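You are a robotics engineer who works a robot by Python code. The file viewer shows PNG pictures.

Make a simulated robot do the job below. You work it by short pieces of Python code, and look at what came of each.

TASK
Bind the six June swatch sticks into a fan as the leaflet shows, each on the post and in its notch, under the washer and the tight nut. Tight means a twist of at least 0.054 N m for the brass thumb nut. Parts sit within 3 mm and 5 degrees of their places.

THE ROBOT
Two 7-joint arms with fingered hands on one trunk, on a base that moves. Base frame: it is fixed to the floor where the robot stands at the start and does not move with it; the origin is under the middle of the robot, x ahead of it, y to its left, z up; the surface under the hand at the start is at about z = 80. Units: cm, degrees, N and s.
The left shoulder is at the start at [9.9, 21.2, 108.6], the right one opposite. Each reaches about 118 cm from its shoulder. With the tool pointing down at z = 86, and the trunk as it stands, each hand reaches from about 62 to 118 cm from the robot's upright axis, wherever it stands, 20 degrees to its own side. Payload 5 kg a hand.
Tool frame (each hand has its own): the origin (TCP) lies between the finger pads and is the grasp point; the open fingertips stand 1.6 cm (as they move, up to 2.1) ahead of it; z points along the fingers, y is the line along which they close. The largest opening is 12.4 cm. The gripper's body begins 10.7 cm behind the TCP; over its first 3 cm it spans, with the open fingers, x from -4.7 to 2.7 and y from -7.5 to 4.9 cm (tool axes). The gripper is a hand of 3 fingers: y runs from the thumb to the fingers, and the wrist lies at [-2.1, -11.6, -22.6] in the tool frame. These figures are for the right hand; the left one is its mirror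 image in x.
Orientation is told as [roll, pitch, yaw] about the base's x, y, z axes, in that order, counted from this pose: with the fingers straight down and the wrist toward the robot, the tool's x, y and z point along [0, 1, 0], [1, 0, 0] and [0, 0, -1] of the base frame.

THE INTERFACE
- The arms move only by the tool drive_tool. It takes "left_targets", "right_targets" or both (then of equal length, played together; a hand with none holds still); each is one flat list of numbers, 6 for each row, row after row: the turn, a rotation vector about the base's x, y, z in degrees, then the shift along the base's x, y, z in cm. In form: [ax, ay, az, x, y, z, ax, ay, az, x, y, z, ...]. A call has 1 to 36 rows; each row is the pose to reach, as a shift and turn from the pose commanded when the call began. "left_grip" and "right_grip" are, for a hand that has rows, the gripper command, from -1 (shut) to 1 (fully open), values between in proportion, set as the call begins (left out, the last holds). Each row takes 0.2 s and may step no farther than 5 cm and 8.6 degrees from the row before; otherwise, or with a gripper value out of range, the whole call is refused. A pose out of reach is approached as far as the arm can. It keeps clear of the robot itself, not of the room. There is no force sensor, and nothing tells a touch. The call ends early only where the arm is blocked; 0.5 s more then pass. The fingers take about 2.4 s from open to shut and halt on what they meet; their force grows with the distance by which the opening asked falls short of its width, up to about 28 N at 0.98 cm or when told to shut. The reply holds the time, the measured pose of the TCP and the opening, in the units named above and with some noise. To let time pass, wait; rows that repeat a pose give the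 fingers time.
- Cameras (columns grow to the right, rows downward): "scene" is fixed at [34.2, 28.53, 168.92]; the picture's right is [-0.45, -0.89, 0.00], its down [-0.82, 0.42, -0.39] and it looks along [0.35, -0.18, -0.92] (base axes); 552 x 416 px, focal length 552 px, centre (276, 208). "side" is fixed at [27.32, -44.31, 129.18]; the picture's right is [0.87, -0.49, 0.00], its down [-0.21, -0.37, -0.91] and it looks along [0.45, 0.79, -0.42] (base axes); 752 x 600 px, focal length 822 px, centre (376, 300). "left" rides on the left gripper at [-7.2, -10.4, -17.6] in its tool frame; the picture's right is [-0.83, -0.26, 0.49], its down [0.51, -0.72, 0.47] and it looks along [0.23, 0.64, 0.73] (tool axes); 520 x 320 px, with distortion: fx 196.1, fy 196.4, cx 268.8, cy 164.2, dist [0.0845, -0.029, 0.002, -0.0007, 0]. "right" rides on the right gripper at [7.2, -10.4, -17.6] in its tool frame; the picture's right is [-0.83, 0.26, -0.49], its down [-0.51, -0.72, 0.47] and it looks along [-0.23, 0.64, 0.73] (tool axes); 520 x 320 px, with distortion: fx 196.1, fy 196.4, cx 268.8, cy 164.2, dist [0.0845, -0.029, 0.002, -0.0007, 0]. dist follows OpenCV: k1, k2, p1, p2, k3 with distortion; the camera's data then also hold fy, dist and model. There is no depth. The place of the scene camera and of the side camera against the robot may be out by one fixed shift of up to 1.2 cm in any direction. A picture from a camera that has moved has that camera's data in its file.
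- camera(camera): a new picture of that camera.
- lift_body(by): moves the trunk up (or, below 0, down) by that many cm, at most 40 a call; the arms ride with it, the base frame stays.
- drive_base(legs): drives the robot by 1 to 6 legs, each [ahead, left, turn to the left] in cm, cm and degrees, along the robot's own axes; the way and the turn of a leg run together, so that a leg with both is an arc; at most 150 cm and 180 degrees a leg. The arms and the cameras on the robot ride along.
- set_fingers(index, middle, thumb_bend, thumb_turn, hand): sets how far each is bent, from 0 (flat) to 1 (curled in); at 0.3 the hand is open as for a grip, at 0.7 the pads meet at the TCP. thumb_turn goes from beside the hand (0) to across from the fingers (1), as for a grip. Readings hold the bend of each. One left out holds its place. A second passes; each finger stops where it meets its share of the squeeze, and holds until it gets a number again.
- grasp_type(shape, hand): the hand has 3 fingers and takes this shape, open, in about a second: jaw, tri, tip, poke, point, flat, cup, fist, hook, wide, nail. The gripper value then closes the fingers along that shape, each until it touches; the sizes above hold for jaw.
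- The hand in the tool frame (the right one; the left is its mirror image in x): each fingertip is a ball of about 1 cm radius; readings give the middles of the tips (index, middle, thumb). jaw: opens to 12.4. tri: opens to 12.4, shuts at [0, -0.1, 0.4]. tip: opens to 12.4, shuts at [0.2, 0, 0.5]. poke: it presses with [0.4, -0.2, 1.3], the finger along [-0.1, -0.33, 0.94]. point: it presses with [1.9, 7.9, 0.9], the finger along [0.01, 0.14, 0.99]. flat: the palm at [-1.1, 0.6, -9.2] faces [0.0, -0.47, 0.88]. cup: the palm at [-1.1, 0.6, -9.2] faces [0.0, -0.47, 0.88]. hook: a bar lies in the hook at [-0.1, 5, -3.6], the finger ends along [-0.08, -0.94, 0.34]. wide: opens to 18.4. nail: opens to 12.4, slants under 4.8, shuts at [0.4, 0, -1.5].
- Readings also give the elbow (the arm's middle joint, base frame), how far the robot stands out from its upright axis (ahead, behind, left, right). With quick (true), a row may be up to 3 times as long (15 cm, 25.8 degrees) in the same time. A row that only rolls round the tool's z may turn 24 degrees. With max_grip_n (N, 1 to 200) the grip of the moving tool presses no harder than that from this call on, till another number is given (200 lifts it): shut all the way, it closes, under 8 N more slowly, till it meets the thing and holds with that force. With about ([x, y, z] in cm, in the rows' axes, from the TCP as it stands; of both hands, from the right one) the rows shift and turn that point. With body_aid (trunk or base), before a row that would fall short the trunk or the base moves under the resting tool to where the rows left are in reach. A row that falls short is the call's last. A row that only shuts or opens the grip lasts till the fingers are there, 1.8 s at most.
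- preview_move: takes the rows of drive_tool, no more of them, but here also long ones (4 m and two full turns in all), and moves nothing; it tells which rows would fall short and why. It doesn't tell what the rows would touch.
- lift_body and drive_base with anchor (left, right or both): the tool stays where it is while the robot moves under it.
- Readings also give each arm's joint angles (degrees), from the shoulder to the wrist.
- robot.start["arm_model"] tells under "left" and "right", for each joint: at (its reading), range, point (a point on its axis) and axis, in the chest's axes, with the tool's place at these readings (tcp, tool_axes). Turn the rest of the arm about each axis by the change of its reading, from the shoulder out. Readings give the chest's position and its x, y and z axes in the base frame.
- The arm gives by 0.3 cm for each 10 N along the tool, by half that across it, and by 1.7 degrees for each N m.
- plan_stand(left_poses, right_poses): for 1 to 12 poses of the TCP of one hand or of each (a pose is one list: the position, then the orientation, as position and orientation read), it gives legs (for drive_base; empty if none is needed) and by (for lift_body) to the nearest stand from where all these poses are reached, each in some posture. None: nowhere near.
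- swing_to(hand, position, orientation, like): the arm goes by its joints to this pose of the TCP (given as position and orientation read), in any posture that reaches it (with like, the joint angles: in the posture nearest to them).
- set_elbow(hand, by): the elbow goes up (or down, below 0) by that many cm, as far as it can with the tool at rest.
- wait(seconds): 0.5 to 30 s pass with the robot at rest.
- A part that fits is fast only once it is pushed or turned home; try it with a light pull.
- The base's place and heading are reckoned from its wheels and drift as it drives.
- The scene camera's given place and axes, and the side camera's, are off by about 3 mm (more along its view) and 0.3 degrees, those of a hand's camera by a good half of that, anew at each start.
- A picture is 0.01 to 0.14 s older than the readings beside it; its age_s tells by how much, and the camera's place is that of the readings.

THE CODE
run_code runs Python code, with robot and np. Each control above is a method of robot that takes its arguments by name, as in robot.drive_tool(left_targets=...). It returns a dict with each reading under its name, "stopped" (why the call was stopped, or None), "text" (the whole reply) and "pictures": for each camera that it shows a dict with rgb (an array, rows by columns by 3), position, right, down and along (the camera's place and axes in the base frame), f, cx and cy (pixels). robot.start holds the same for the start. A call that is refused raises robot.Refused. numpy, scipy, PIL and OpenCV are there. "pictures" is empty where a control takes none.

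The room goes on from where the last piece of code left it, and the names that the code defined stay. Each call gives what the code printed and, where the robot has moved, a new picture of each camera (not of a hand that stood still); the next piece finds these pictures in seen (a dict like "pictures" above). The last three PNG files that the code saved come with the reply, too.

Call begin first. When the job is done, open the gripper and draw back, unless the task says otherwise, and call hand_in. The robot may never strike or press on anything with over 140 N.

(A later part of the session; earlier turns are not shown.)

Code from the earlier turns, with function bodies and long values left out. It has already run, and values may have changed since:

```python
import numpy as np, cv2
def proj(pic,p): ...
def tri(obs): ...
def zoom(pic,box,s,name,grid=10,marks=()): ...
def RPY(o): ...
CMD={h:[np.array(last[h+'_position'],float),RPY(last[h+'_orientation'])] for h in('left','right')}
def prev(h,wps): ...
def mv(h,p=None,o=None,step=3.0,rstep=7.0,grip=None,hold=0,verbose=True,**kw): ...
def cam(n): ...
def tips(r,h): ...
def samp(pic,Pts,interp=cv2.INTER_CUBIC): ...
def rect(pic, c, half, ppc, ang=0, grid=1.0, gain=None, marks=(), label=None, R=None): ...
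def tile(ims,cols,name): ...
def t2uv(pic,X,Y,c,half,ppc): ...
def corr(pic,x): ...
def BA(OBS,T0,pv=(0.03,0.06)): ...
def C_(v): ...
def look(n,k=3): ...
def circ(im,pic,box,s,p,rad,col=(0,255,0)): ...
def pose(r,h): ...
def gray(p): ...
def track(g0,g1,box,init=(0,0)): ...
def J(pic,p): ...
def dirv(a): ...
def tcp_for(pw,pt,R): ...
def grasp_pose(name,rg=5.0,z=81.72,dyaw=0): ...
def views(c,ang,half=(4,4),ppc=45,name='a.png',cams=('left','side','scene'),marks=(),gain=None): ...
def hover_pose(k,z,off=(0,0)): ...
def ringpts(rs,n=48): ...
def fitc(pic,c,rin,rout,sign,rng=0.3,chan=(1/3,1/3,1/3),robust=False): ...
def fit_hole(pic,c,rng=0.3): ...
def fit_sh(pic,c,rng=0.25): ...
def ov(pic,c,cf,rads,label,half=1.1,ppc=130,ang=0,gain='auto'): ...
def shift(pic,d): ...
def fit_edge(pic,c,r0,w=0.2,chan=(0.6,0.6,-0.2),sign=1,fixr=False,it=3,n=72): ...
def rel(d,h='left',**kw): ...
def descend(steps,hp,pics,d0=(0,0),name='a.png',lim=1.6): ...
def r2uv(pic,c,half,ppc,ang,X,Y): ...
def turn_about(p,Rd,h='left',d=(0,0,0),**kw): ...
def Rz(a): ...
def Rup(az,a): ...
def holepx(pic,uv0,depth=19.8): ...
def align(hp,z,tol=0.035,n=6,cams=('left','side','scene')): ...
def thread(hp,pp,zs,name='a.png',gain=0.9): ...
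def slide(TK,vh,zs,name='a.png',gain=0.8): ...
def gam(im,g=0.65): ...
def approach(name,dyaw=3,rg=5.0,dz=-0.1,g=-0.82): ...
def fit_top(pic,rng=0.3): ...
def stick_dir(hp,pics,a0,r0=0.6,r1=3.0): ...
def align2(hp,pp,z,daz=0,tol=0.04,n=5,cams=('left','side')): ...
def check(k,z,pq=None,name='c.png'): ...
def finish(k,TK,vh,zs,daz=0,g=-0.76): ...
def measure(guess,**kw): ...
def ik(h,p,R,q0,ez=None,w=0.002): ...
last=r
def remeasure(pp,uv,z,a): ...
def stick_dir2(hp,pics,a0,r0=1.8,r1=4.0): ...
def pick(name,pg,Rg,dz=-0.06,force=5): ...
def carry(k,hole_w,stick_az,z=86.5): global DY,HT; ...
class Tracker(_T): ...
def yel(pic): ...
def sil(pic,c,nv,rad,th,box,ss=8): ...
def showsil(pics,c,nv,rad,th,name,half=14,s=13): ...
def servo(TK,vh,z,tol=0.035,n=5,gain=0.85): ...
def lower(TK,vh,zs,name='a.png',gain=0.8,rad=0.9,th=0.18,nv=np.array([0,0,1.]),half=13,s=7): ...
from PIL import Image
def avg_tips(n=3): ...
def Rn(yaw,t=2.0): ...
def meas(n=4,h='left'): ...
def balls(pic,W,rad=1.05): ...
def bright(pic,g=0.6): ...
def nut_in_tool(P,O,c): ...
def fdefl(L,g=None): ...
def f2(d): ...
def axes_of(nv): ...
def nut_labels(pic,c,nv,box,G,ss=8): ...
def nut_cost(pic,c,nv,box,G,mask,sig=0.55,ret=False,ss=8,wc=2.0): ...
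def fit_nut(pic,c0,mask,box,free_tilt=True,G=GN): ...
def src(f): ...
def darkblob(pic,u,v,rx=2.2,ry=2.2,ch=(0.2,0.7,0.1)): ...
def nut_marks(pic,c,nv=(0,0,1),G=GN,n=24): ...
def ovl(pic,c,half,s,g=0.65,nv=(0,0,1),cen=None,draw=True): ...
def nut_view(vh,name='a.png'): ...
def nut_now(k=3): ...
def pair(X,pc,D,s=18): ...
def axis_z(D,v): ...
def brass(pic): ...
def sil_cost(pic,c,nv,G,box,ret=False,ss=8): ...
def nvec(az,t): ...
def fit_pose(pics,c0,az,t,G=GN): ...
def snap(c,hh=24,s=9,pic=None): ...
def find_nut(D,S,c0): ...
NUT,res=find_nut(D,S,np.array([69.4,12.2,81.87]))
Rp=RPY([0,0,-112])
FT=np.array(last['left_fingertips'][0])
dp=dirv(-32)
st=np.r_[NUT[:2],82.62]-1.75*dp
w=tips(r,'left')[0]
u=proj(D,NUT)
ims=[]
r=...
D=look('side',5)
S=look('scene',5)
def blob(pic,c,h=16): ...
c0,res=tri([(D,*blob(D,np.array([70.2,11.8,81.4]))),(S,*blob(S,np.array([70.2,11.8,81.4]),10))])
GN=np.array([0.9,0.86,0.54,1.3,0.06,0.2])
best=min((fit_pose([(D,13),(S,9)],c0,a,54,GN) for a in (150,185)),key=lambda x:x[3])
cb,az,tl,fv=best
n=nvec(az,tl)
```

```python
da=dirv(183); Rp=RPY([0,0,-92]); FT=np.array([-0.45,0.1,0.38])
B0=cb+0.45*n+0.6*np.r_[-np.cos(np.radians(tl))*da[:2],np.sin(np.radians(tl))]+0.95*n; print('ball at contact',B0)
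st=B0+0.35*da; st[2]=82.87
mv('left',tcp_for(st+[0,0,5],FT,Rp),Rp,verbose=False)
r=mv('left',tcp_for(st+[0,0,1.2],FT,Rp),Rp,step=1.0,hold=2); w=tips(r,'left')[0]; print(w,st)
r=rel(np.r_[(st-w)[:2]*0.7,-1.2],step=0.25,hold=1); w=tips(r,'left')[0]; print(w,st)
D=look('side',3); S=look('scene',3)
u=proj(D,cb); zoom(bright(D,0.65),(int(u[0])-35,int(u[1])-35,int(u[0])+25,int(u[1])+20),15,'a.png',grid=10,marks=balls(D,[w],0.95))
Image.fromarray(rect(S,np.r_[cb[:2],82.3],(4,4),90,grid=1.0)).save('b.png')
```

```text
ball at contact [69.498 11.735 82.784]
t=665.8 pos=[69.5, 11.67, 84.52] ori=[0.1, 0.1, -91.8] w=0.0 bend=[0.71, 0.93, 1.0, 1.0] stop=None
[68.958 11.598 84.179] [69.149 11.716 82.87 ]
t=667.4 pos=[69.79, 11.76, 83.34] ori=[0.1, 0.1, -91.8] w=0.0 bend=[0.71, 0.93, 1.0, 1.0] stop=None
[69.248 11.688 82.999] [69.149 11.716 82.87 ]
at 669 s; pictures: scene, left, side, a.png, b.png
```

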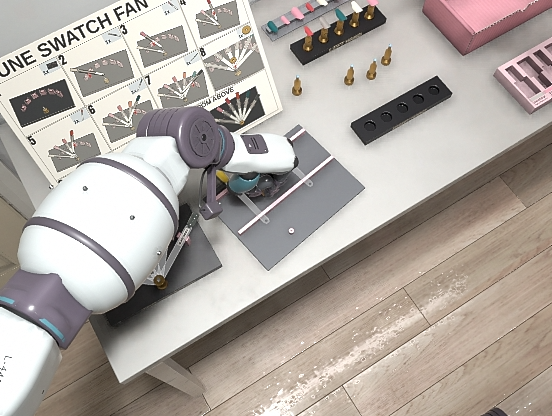

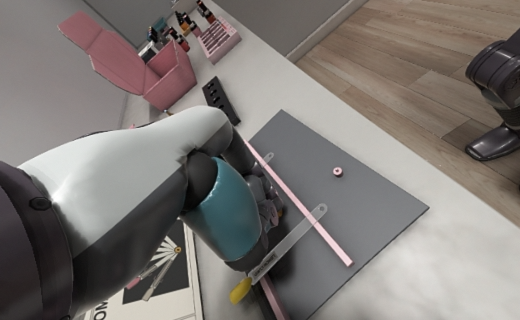

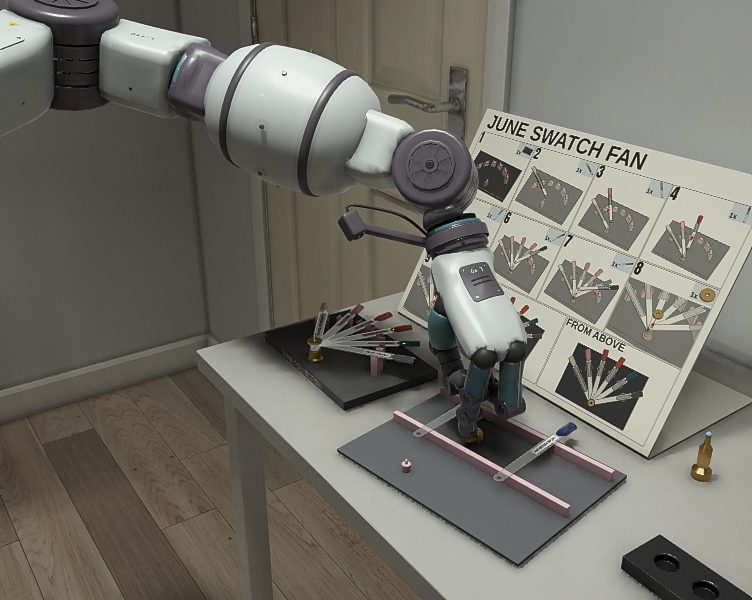

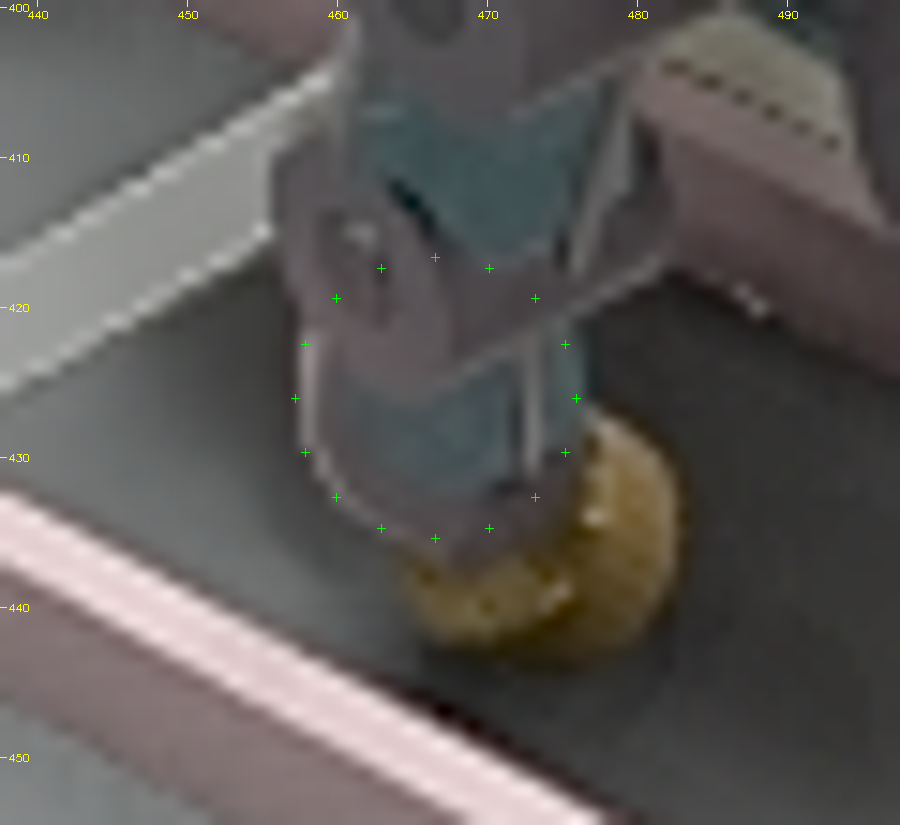

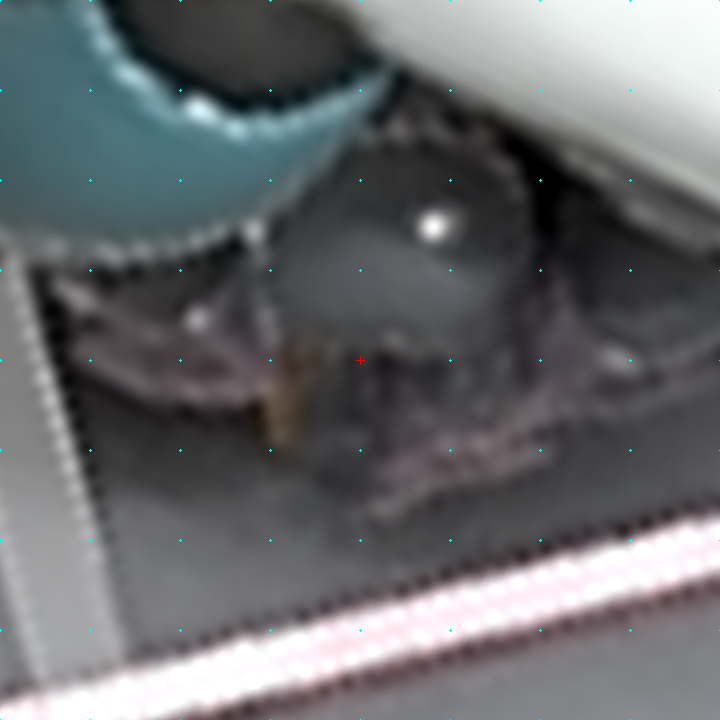

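```python
ims=[]
for i in range(4):
    r=rel(-0.4*da+[0,0,-0.1 if i==0 else 0],step=0.08,verbose=False); print(tips(r,'left')[0]); ims.append(snap(cb-0.6*da+[0,0,0.2],hh=22,s=8))
tile(ims,4,'a.png')
```

```text
[69.677 11.562 83.069]
[70.011 11.824 82.969]
[70.32  11.915 82.94 ]
[70.63  12.218 82.97 ]
at 678 s; pictures: scene, left, side, a.png
```

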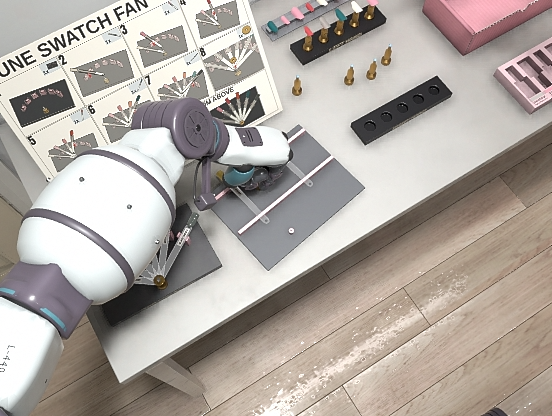

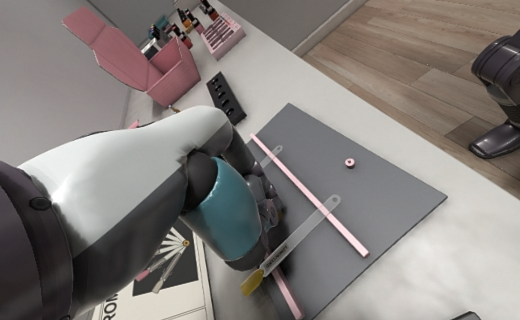

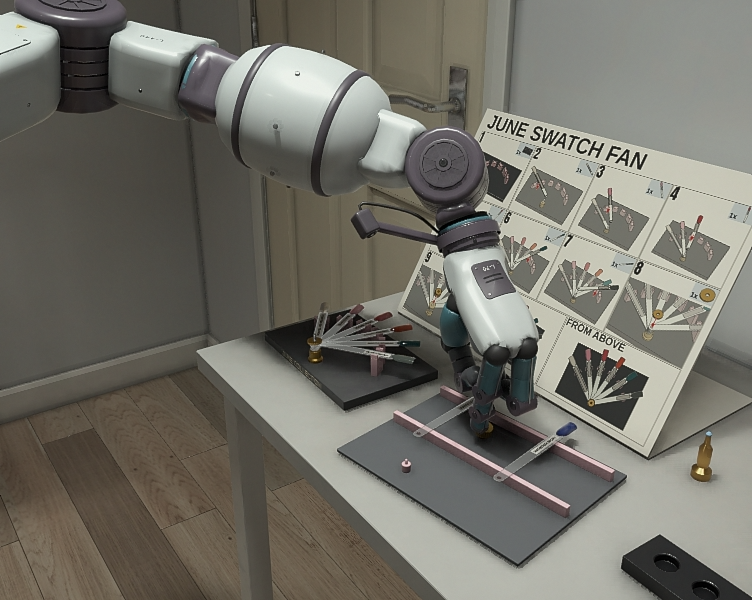

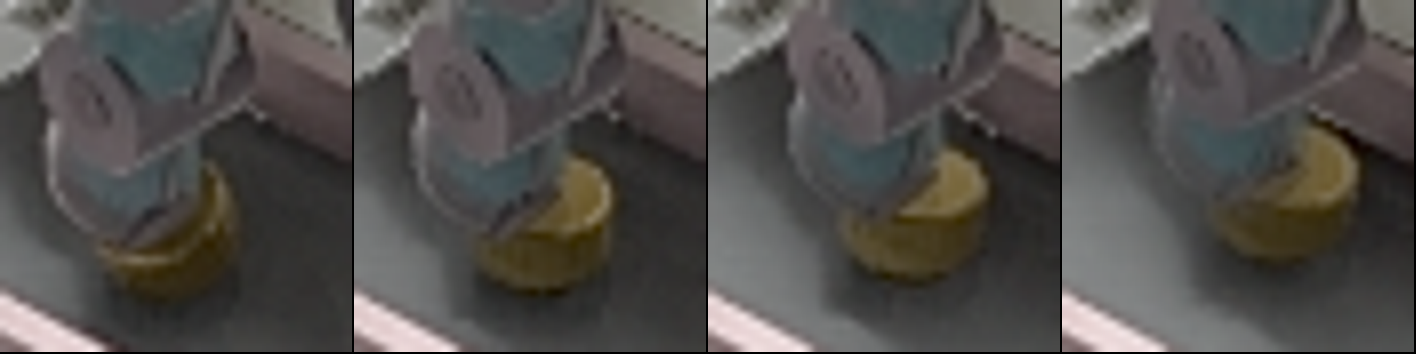

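```python
rel([0,0,0.6],step=0.08,verbose=False)
rel([0,0,4],step=1.0,verbose=False)
mv('left',[64,23,92],[0,0,-35])
D=look('side',5); S=look('scene',5)
NUT,res=find_nut(D,S,np.array([71.5,12.1,81.87])); print(NUT,res)
Image.fromarray(rect(S,np.r_[NUT[:2],81.8],(6,6),75,grid=1.0)).save('b.png')
tile([ovl(D,NUT,16,18),ovl(S,NUT,12,24)],2,'a.png')
robot.grasp_type(shape='tip',hand='left'); r=rel([0,0,0],grip=-0.6,hold=4,max_grip_n=200); print(r['left_fingertips'])
```

```text
t=686.0 pos=[63.93, 22.93, 92.05] ori=[-0.1, 0.1, -34.9] w=0.0 bend=[0.71, 0.93, 1.0, 1.0] stop=None
[71.761 12.423 81.827] [[-0.1, 0.0], [-0.0, -0.0]]
t=693.3 pos=[63.95, 22.95, 92.02] ori=[0.1, 0.0, -34.9] w=2.62 bend=[0.61, 0.93, 0.61, 1.0] stop=None
[[-0.25, 2.18, 0.45], [1.35, -0.44, -5.63], [-0.01, -2.39, 0.32]]
at 693 s; pictures: scene, left, side, b.png, a.png
```

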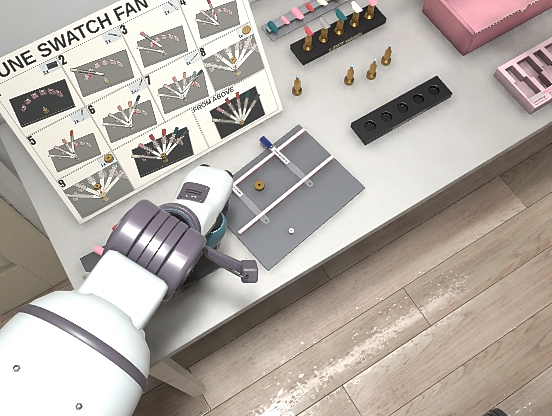

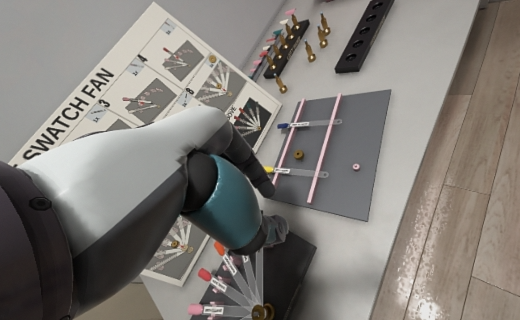

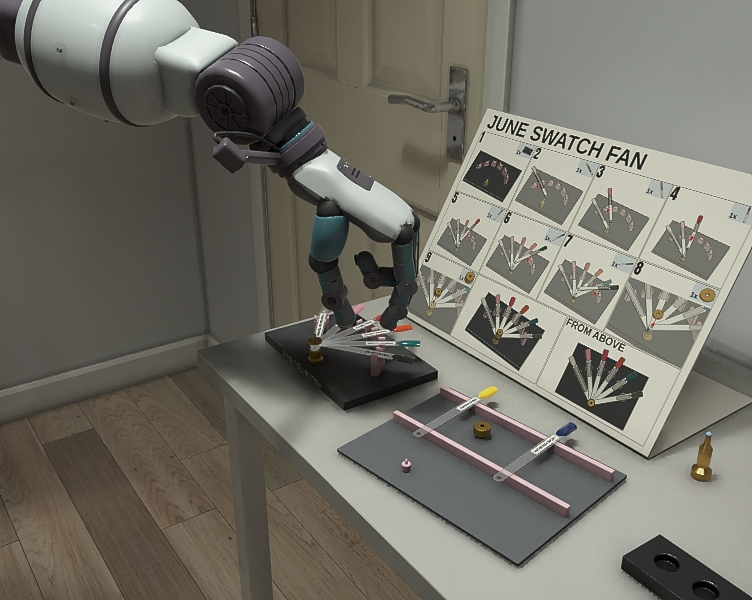

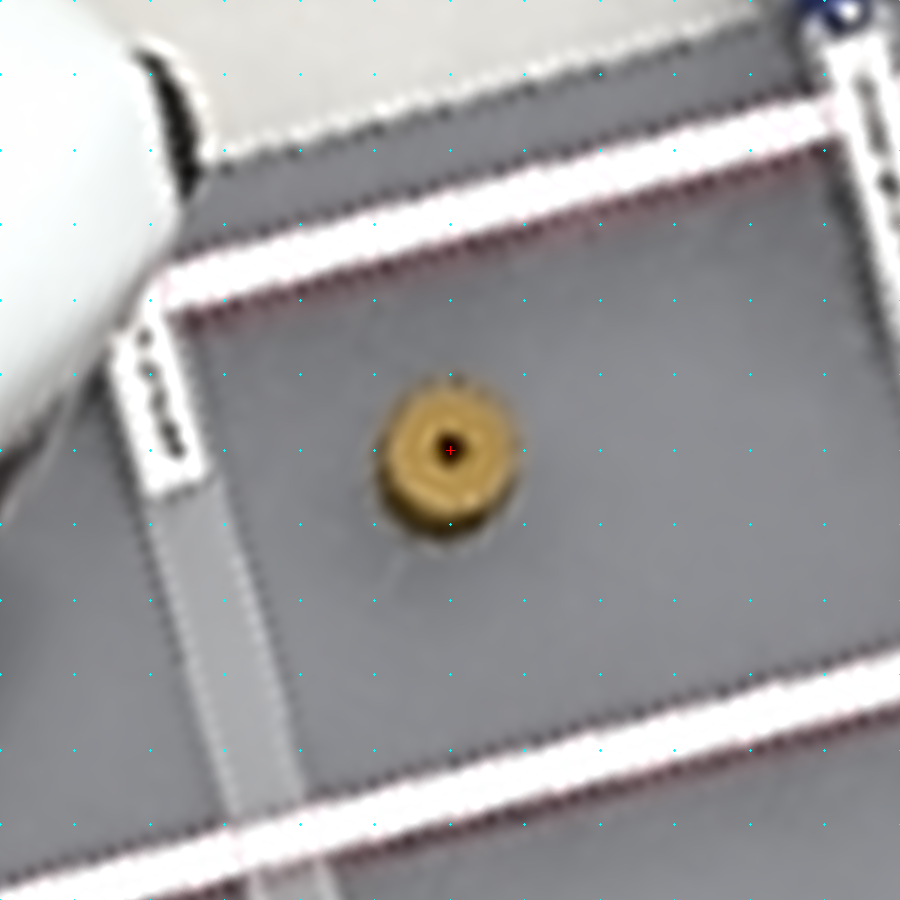

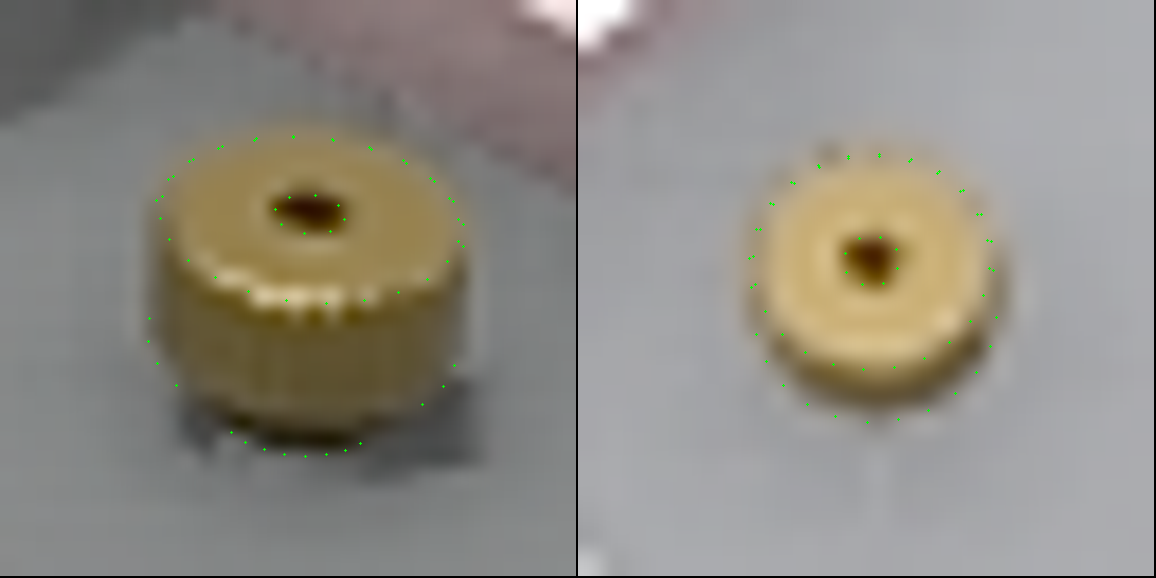

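```python
NUT[2]=81.86
r=rel([0,0,0],grip=-0.64,hold=4); print(r['left_fingertips'])
Rg=Rn(-30,1.8); GP=np.array([-0.12,-0.05,0.43])
p=tcp_for(np.r_[NUT[:2],83.4],GP,Rg); print(p)
mv('left',p+[0,0,4],Rg,verbose=False); r=mv('left',p,Rg,step=0.8,hold=2)
def nit(r,z): return nut_in_tool(np.array(r['left_position']),r['left_orientation'],np.r_[NUT[:2],z])
print(nit(r,83.4),r['left_fingertips'],r['left_joint angles']); W=tips(r,'left')
D=look('side',4); L=look('left',4)
u=proj(D,NUT); zoom(bright(D,0.65),(int(u[0])-40,int(u[1])-40,int(u[0])+40,int(u[1])+20),12,'a.png',grid=10,marks=balls(D,W[:1],0.95)+balls(D,W[2:],1.05))
zoom(bright(L),(250,172,304,232),15,'b.png',marks=balls(L,W[:1],0.95)+[proj(L,NUT)])
```

```text
t=696.6 pos=[63.95, 22.95, 92.02] ori=[0.1, 0.0, -34.9] w=2.25 bend=[0.62, 0.93, 0.64, 1.0] stop=None
[[-0.17, 2.14, 0.51], [1.35, -0.44, -5.63], [0.09, -2.21, 0.4]]
[71.853 12.509 83.831]
t=699.8 pos=[71.77, 12.49, 83.81] ori=[0.0, -1.7, -29.9] w=2.25 bend=[0.62, 0.93, 0.64, 1.0] stop=None
[-0.062  0.014  0.411] [[-0.17, 2.14, 0.51], [1.35, -0.44, -5.63], [0.09, -2.21, 0.4]] [-32.8, 130.5, 55.1, 118.7, 61.5, -39.4, 54.7]
at 702 s; pictures: scene, left, side, a.png, b.png
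```

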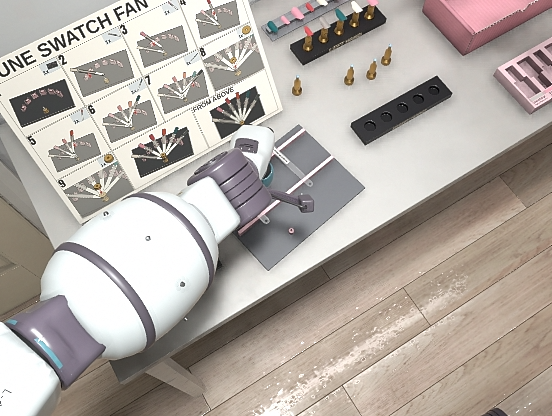

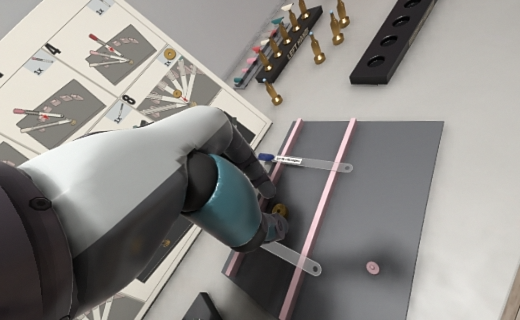

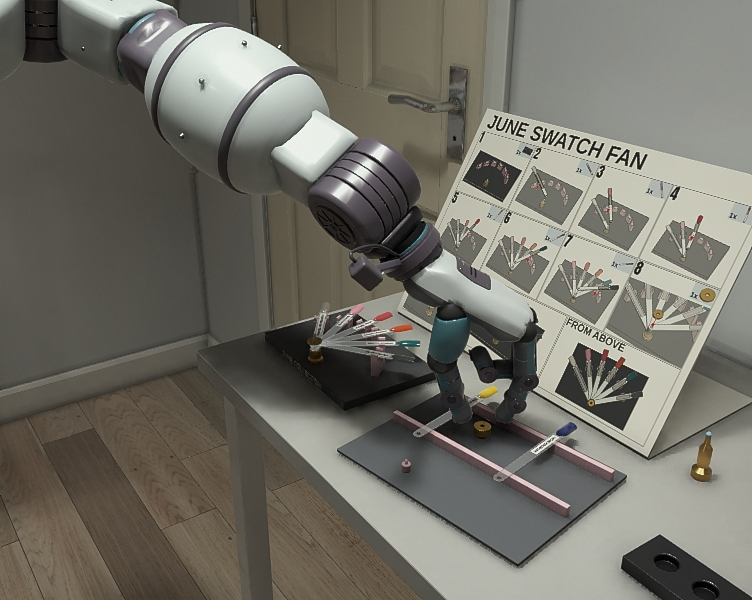

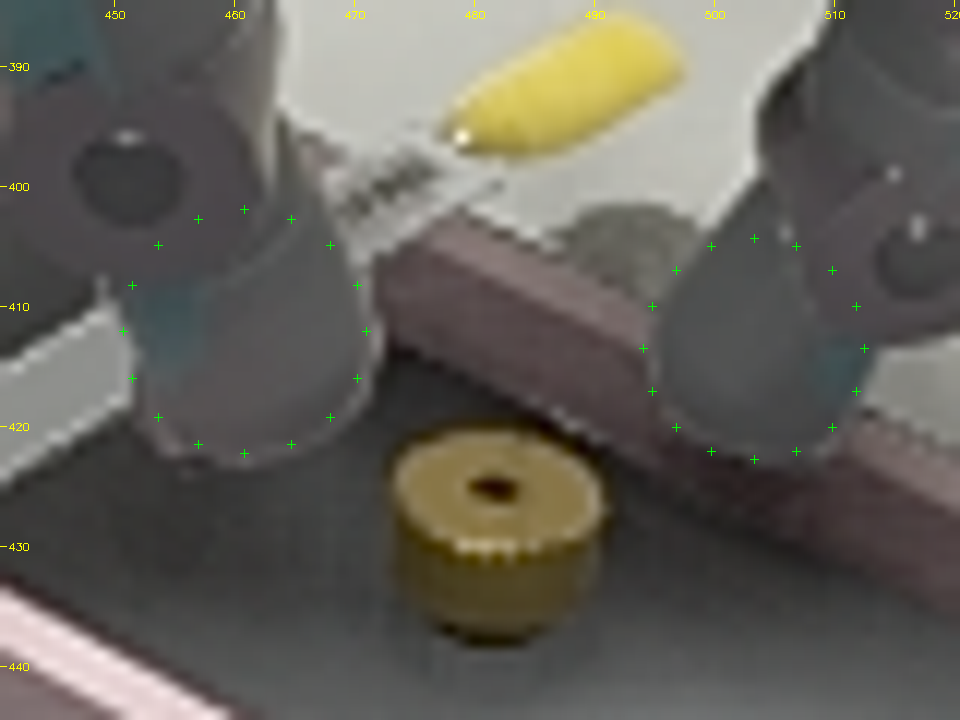

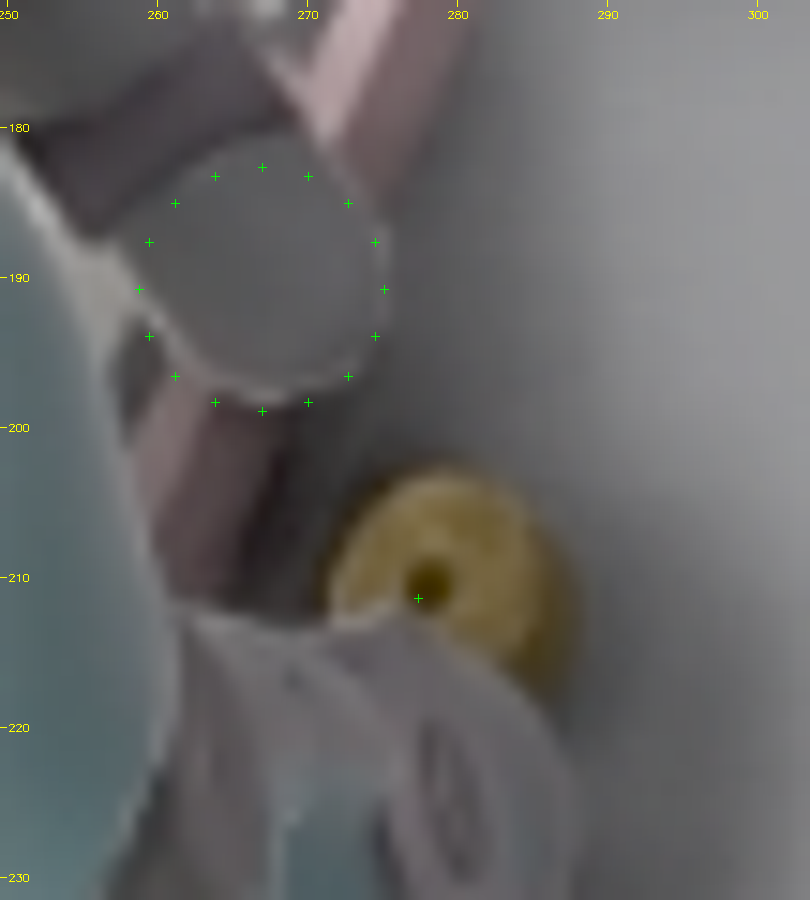

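```python
r=rel(-0.06*dirv(-30)+[0,0,-0.8],step=0.25,hold=1); print(nit(r,82.6))
L1=look('left',3); g1=gray(L1); BOX={'thumb':(266,216,284,234),'index':(252,172,272,186)}
a=snap(NUT,hh=40,s=7)
r=rel([0,0,-0.65],step=0.2,hold=1); print(nit(r,81.95))
D1=look('side',4); L=look('left',4); print(f2(fdefl(L)))
tile([a,snap(NUT,hh=40,s=7,pic=D1)],2,'a.png')
zoom(bright(L),(250,172,304,232),15,'b.png',marks=[proj(L,NUT)])
```

```text
t=704.8 pos=[71.77, 12.36, 83.12] ori=[0.0, -1.7, -29.9] w=2.25 bend=[0.62, 0.93, 0.64, 1.0] stop=None
[ 0.05  -0.054  0.519]
t=707.1 pos=[71.75, 12.35, 82.45] ori=[0.0, -1.7, -29.8] w=2.25 bend=[0.62, 0.93, 0.64, 1.0] stop=None
[ 0.069 -0.041  0.499]
{'thumb': [0.04, 0.33], 'index': [-1.55, -2.14]}
at 709 s; pictures: scene, left, side, a.png, b.png
```

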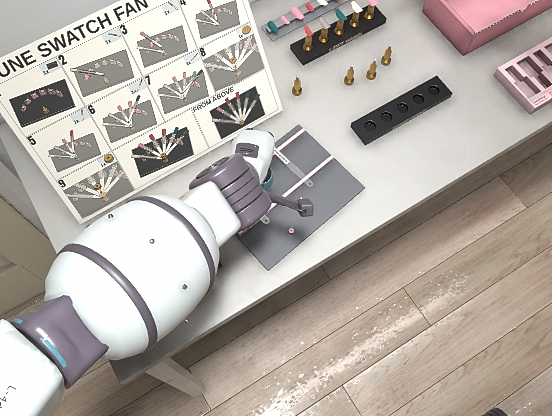

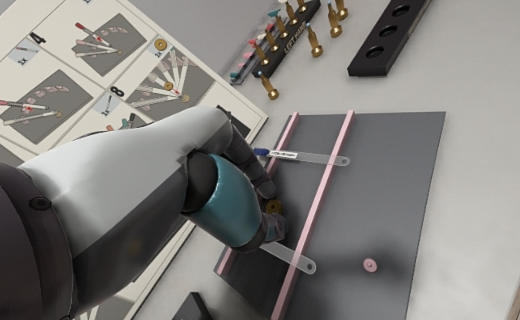

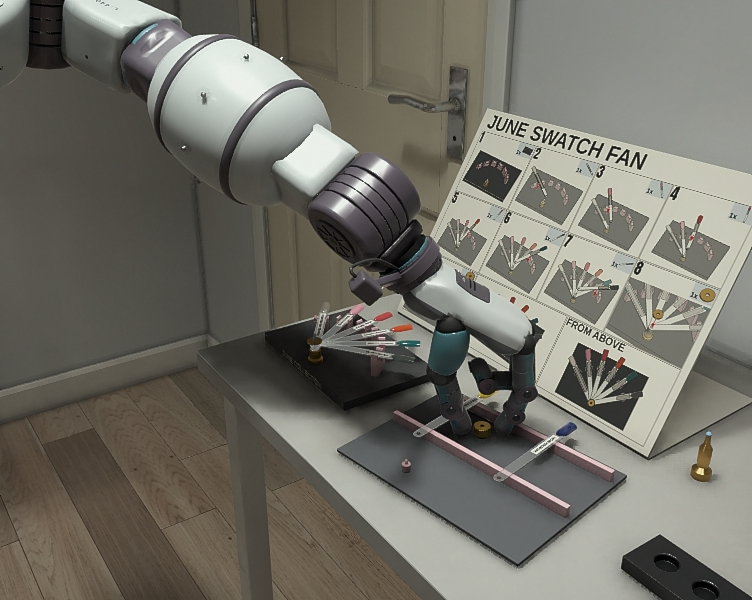

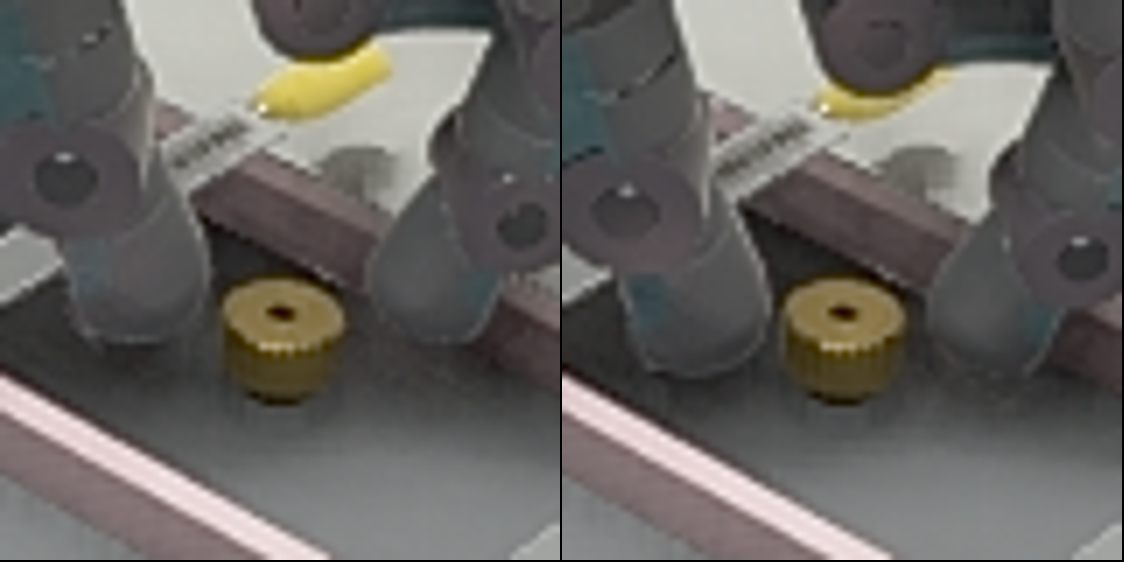

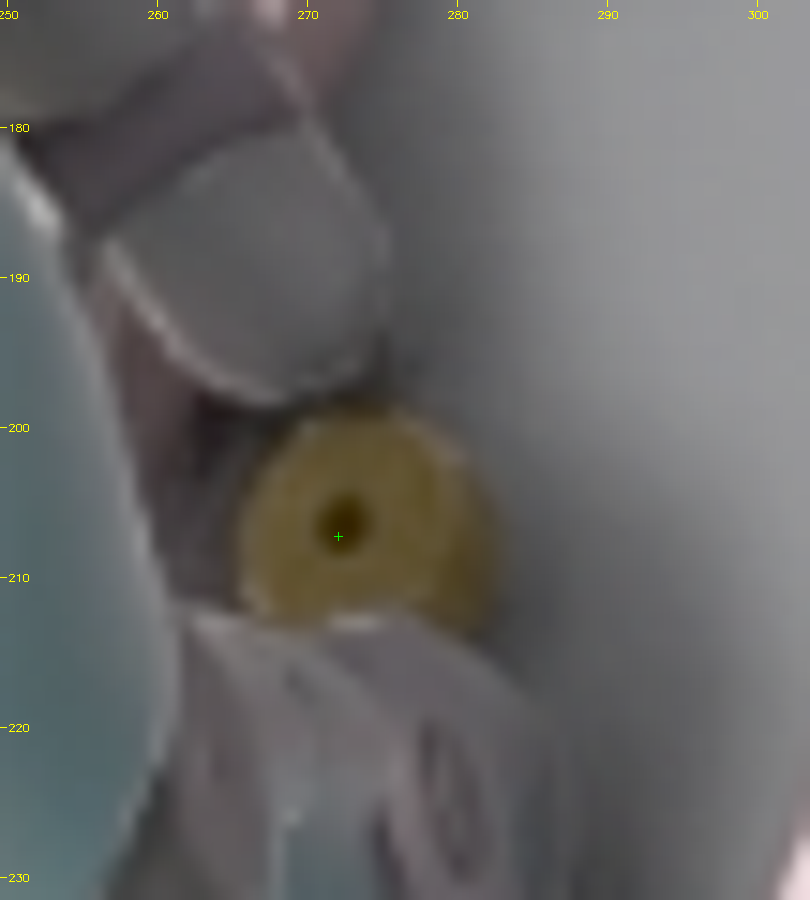

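```python
BOX={'thumb':(266,216,284,234),'index':(256,176,269,188)}; g1=gray(L)
def sidetr(D): return np.round(track(gray(D1),gray(D),(440,398,462,420)),2),np.round(track(gray(D1),gray(D),(505,402,525,425)),2)
r=rel(0.15*dirv(60)-0.04*dirv(-30)+[0,0,-0.12],step=0.1,hold=1,verbose=False)
for i in range(4):
    L=look('left',3); D=look('side',3); df=fdefl(L); b=darkblob(L,272,205.5)
    print(CMD['left'][0][2].round(2),r['left_position'],nit(r,81.62).round(2),r['left_width'],f2(df),sidetr(D),b[:2])
    if max(abs(df['thumb'][1]),abs(df['index'][1]))>0.45 or r['left_position'][2]<82.14 or i==3: break
    r=rel([0,0,-0.09],step=0.05,hold=1,verbose=False)
tile([snap(NUT,hh=40,s=12,pic=D)],1,'a.png')
zoom(bright(L),(250,172,304,232),15,'b.png',marks=[proj(L,NUT)])
```

```text
82.26 [71.85, 12.53, 82.31] [-0.14 -0.04  0.69] 2.25 {'thumb': [-0.01, 0.25], 'index': [-0.11, 0.01]} (array([-1.12,  0.22], dtype=float32), array([-0.61,  0.7 ], dtype=float32)) [273.01 205.38]
82.17 [71.85, 12.55, 82.26] [-0.15 -0.03  0.64] 2.33 {'thumb': [0.08, 0.12], 'index': [-0.25, 0.09]} (array([-0.62,  0.1 ], dtype=float32), array([-0.79,  0.53], dtype=float32)) [273.5  204.85]
82.08 [71.78, 12.53, 82.35] [-0.1   0.02  0.73] 2.24 {'thumb': [-0.37, 0.78], 'index': [-0.14, 0.0]} (array([-1.65,  0.62], dtype=float32), array([-0.81,  1.59], dtype=float32)) [273.01 205.13]
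at 717 s; pictures: scene, side, a.png, b.png
```

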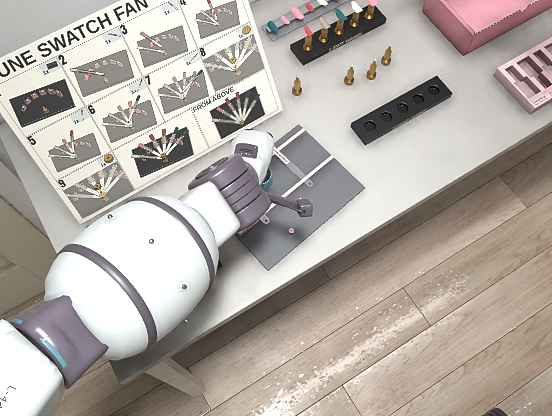

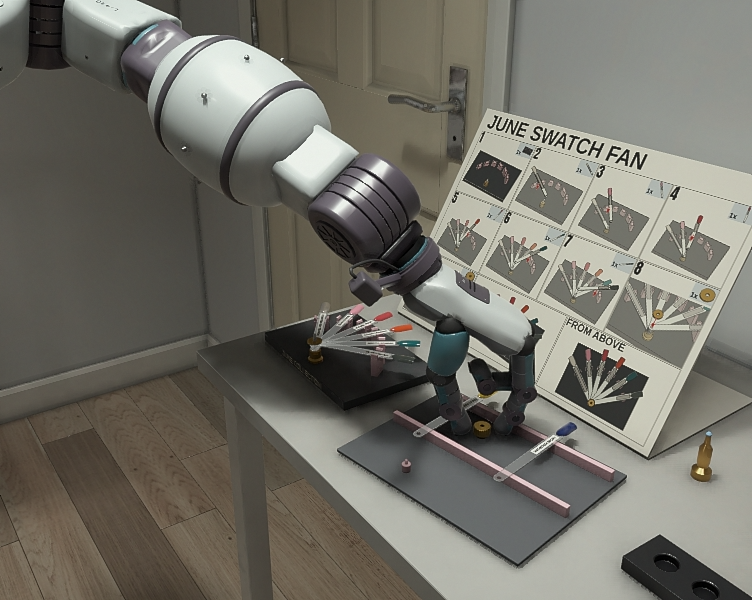

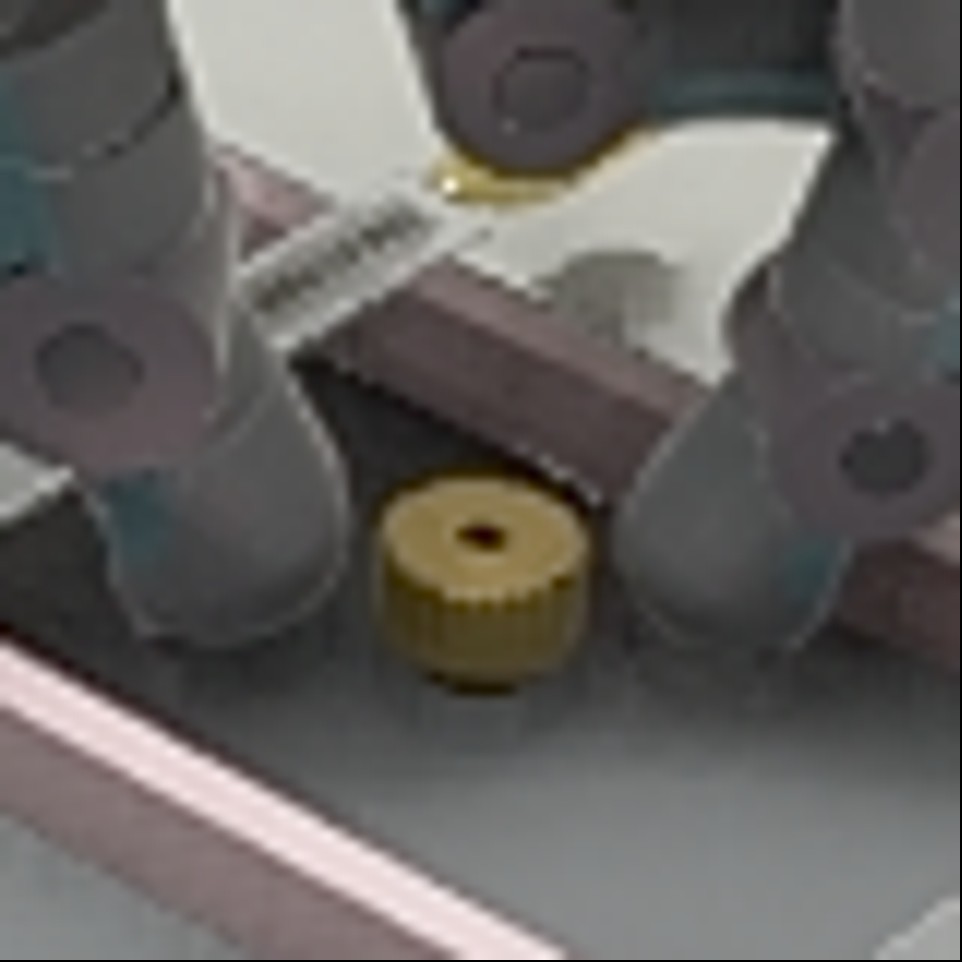

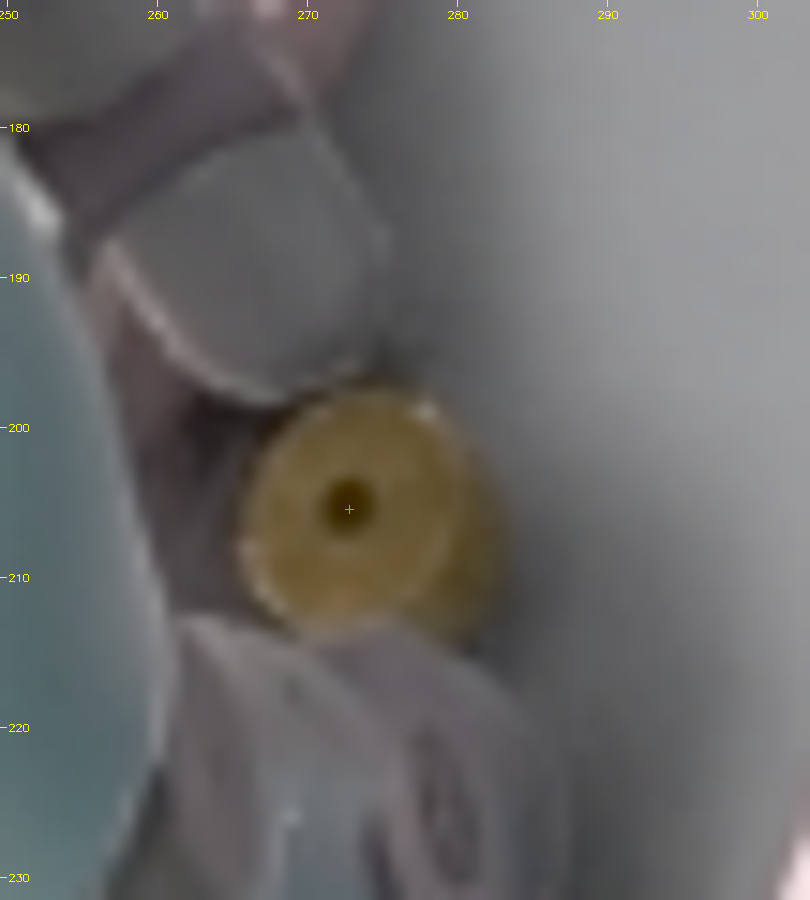

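```python
r=rel(0.04*dirv(-30)+[0,0,0.1],step=0.05,hold=1,verbose=False)
L=look('left',3); D=look('side',3); print(r['left_position'],f2(fdefl(L)),sidetr(D)); Lpre=L; Dpre=D
r=rel([0,0,0],grip=-1,hold=8,max_grip_n=6)
r=robot.wait(seconds=1.0); print(r['left_width'],r['left_fingertips'],r['left_position'])
L=look('left',3); D=look('side',4)
tile([snap(NUT,hh=30,s=9,pic=Dpre),snap(NUT,hh=30,s=9,pic=D)],2,'a.png')
zoom(bright(L),(250,172,304,232),15,'b.png',marks=[proj(L,NUT)])
```

```text
[71.92, 12.55, 82.29] {'thumb': [0.11, 1.75], 'index': [-0.04, -0.05]} (array([-0.35,  0.3 ], dtype=float32), array([-0.31,  0.77], dtype=float32))
t=724.3 pos=[71.92, 12.55, 82.32] ori=[-0.1, -1.6, -29.9] w=1.46 bend=[0.64, 1.0, 0.67, 1.0] stop=None
1.46 [[-0.25, 1.84, 0.53], [1.31, -0.4, -6.99], [-0.09, -1.46, 0.43]] [71.92, 12.55, 82.32]
at 727 s; pictures: scene, left, side, a.png, b.png
```

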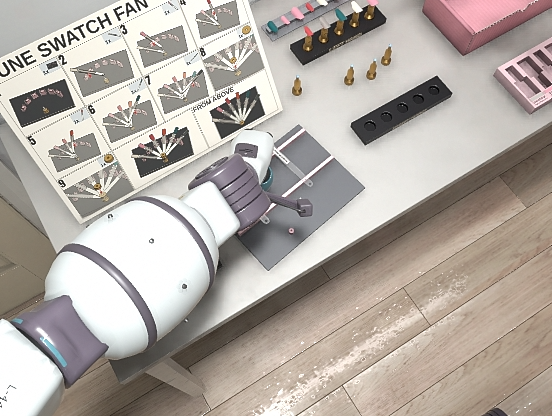

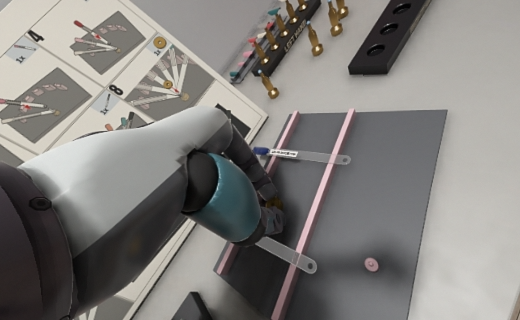

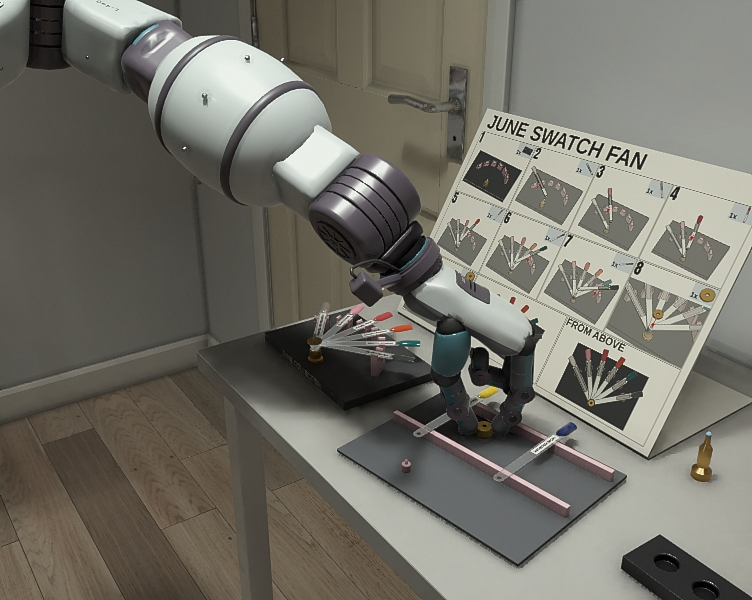

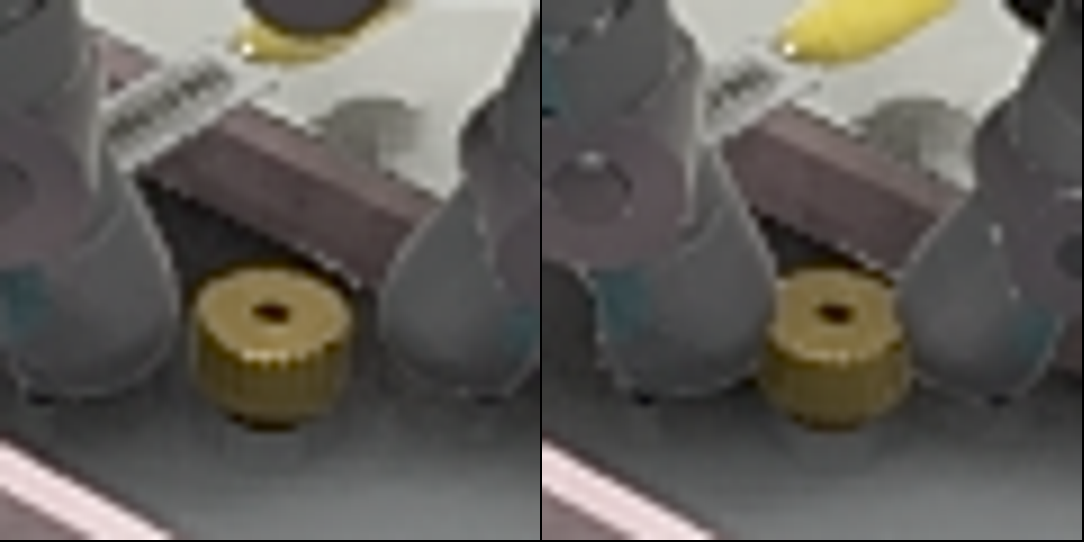

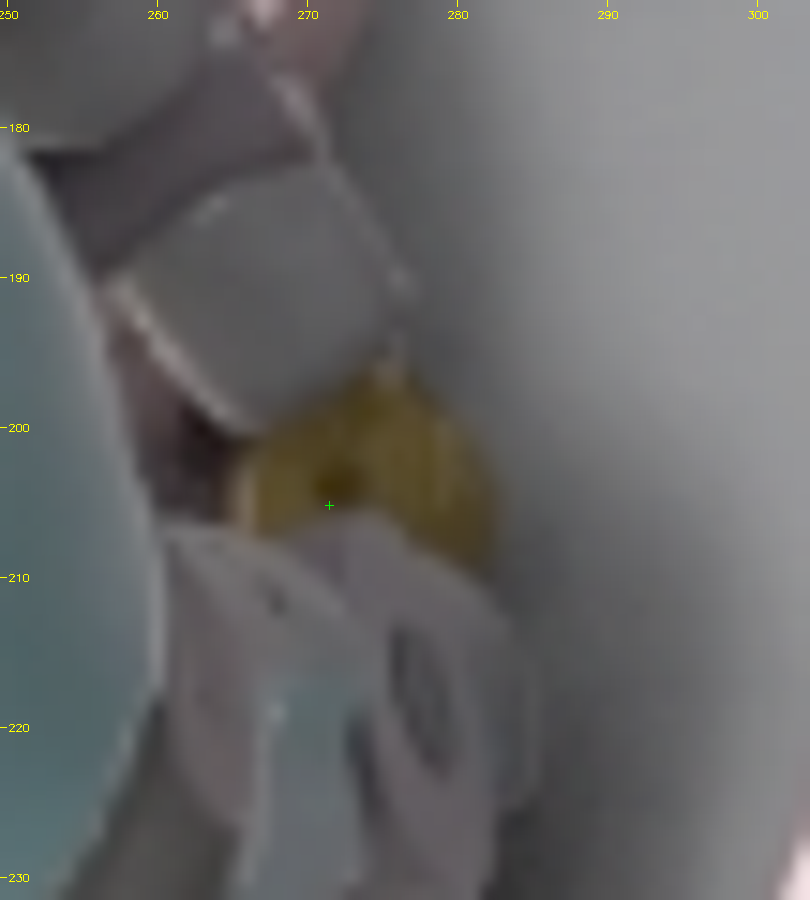

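```python
r=rel([0,0,1.7],step=0.3,hold=1); print(r['left_fingertips'])
L=look('left',3); D=look('side',4)
tile([snap(NUT+[0,0,1.2],hh=32,s=15,pic=D)],1,'a.png')
zoom(bright(L),(250,172,304,232),15,'b.png')
```

```text
t=730.3 pos=[71.97, 12.55, 83.98] ori=[-0.1, -1.7, -29.8] w=1.46 bend=[0.64, 1.0, 0.67, 1.0] stop=None
[[-0.25, 1.84, 0.53], [1.31, -0.4, -6.99], [-0.09, -1.46, 0.43]]
at 732 s; pictures: scene, left, side, a.png, b.png
```

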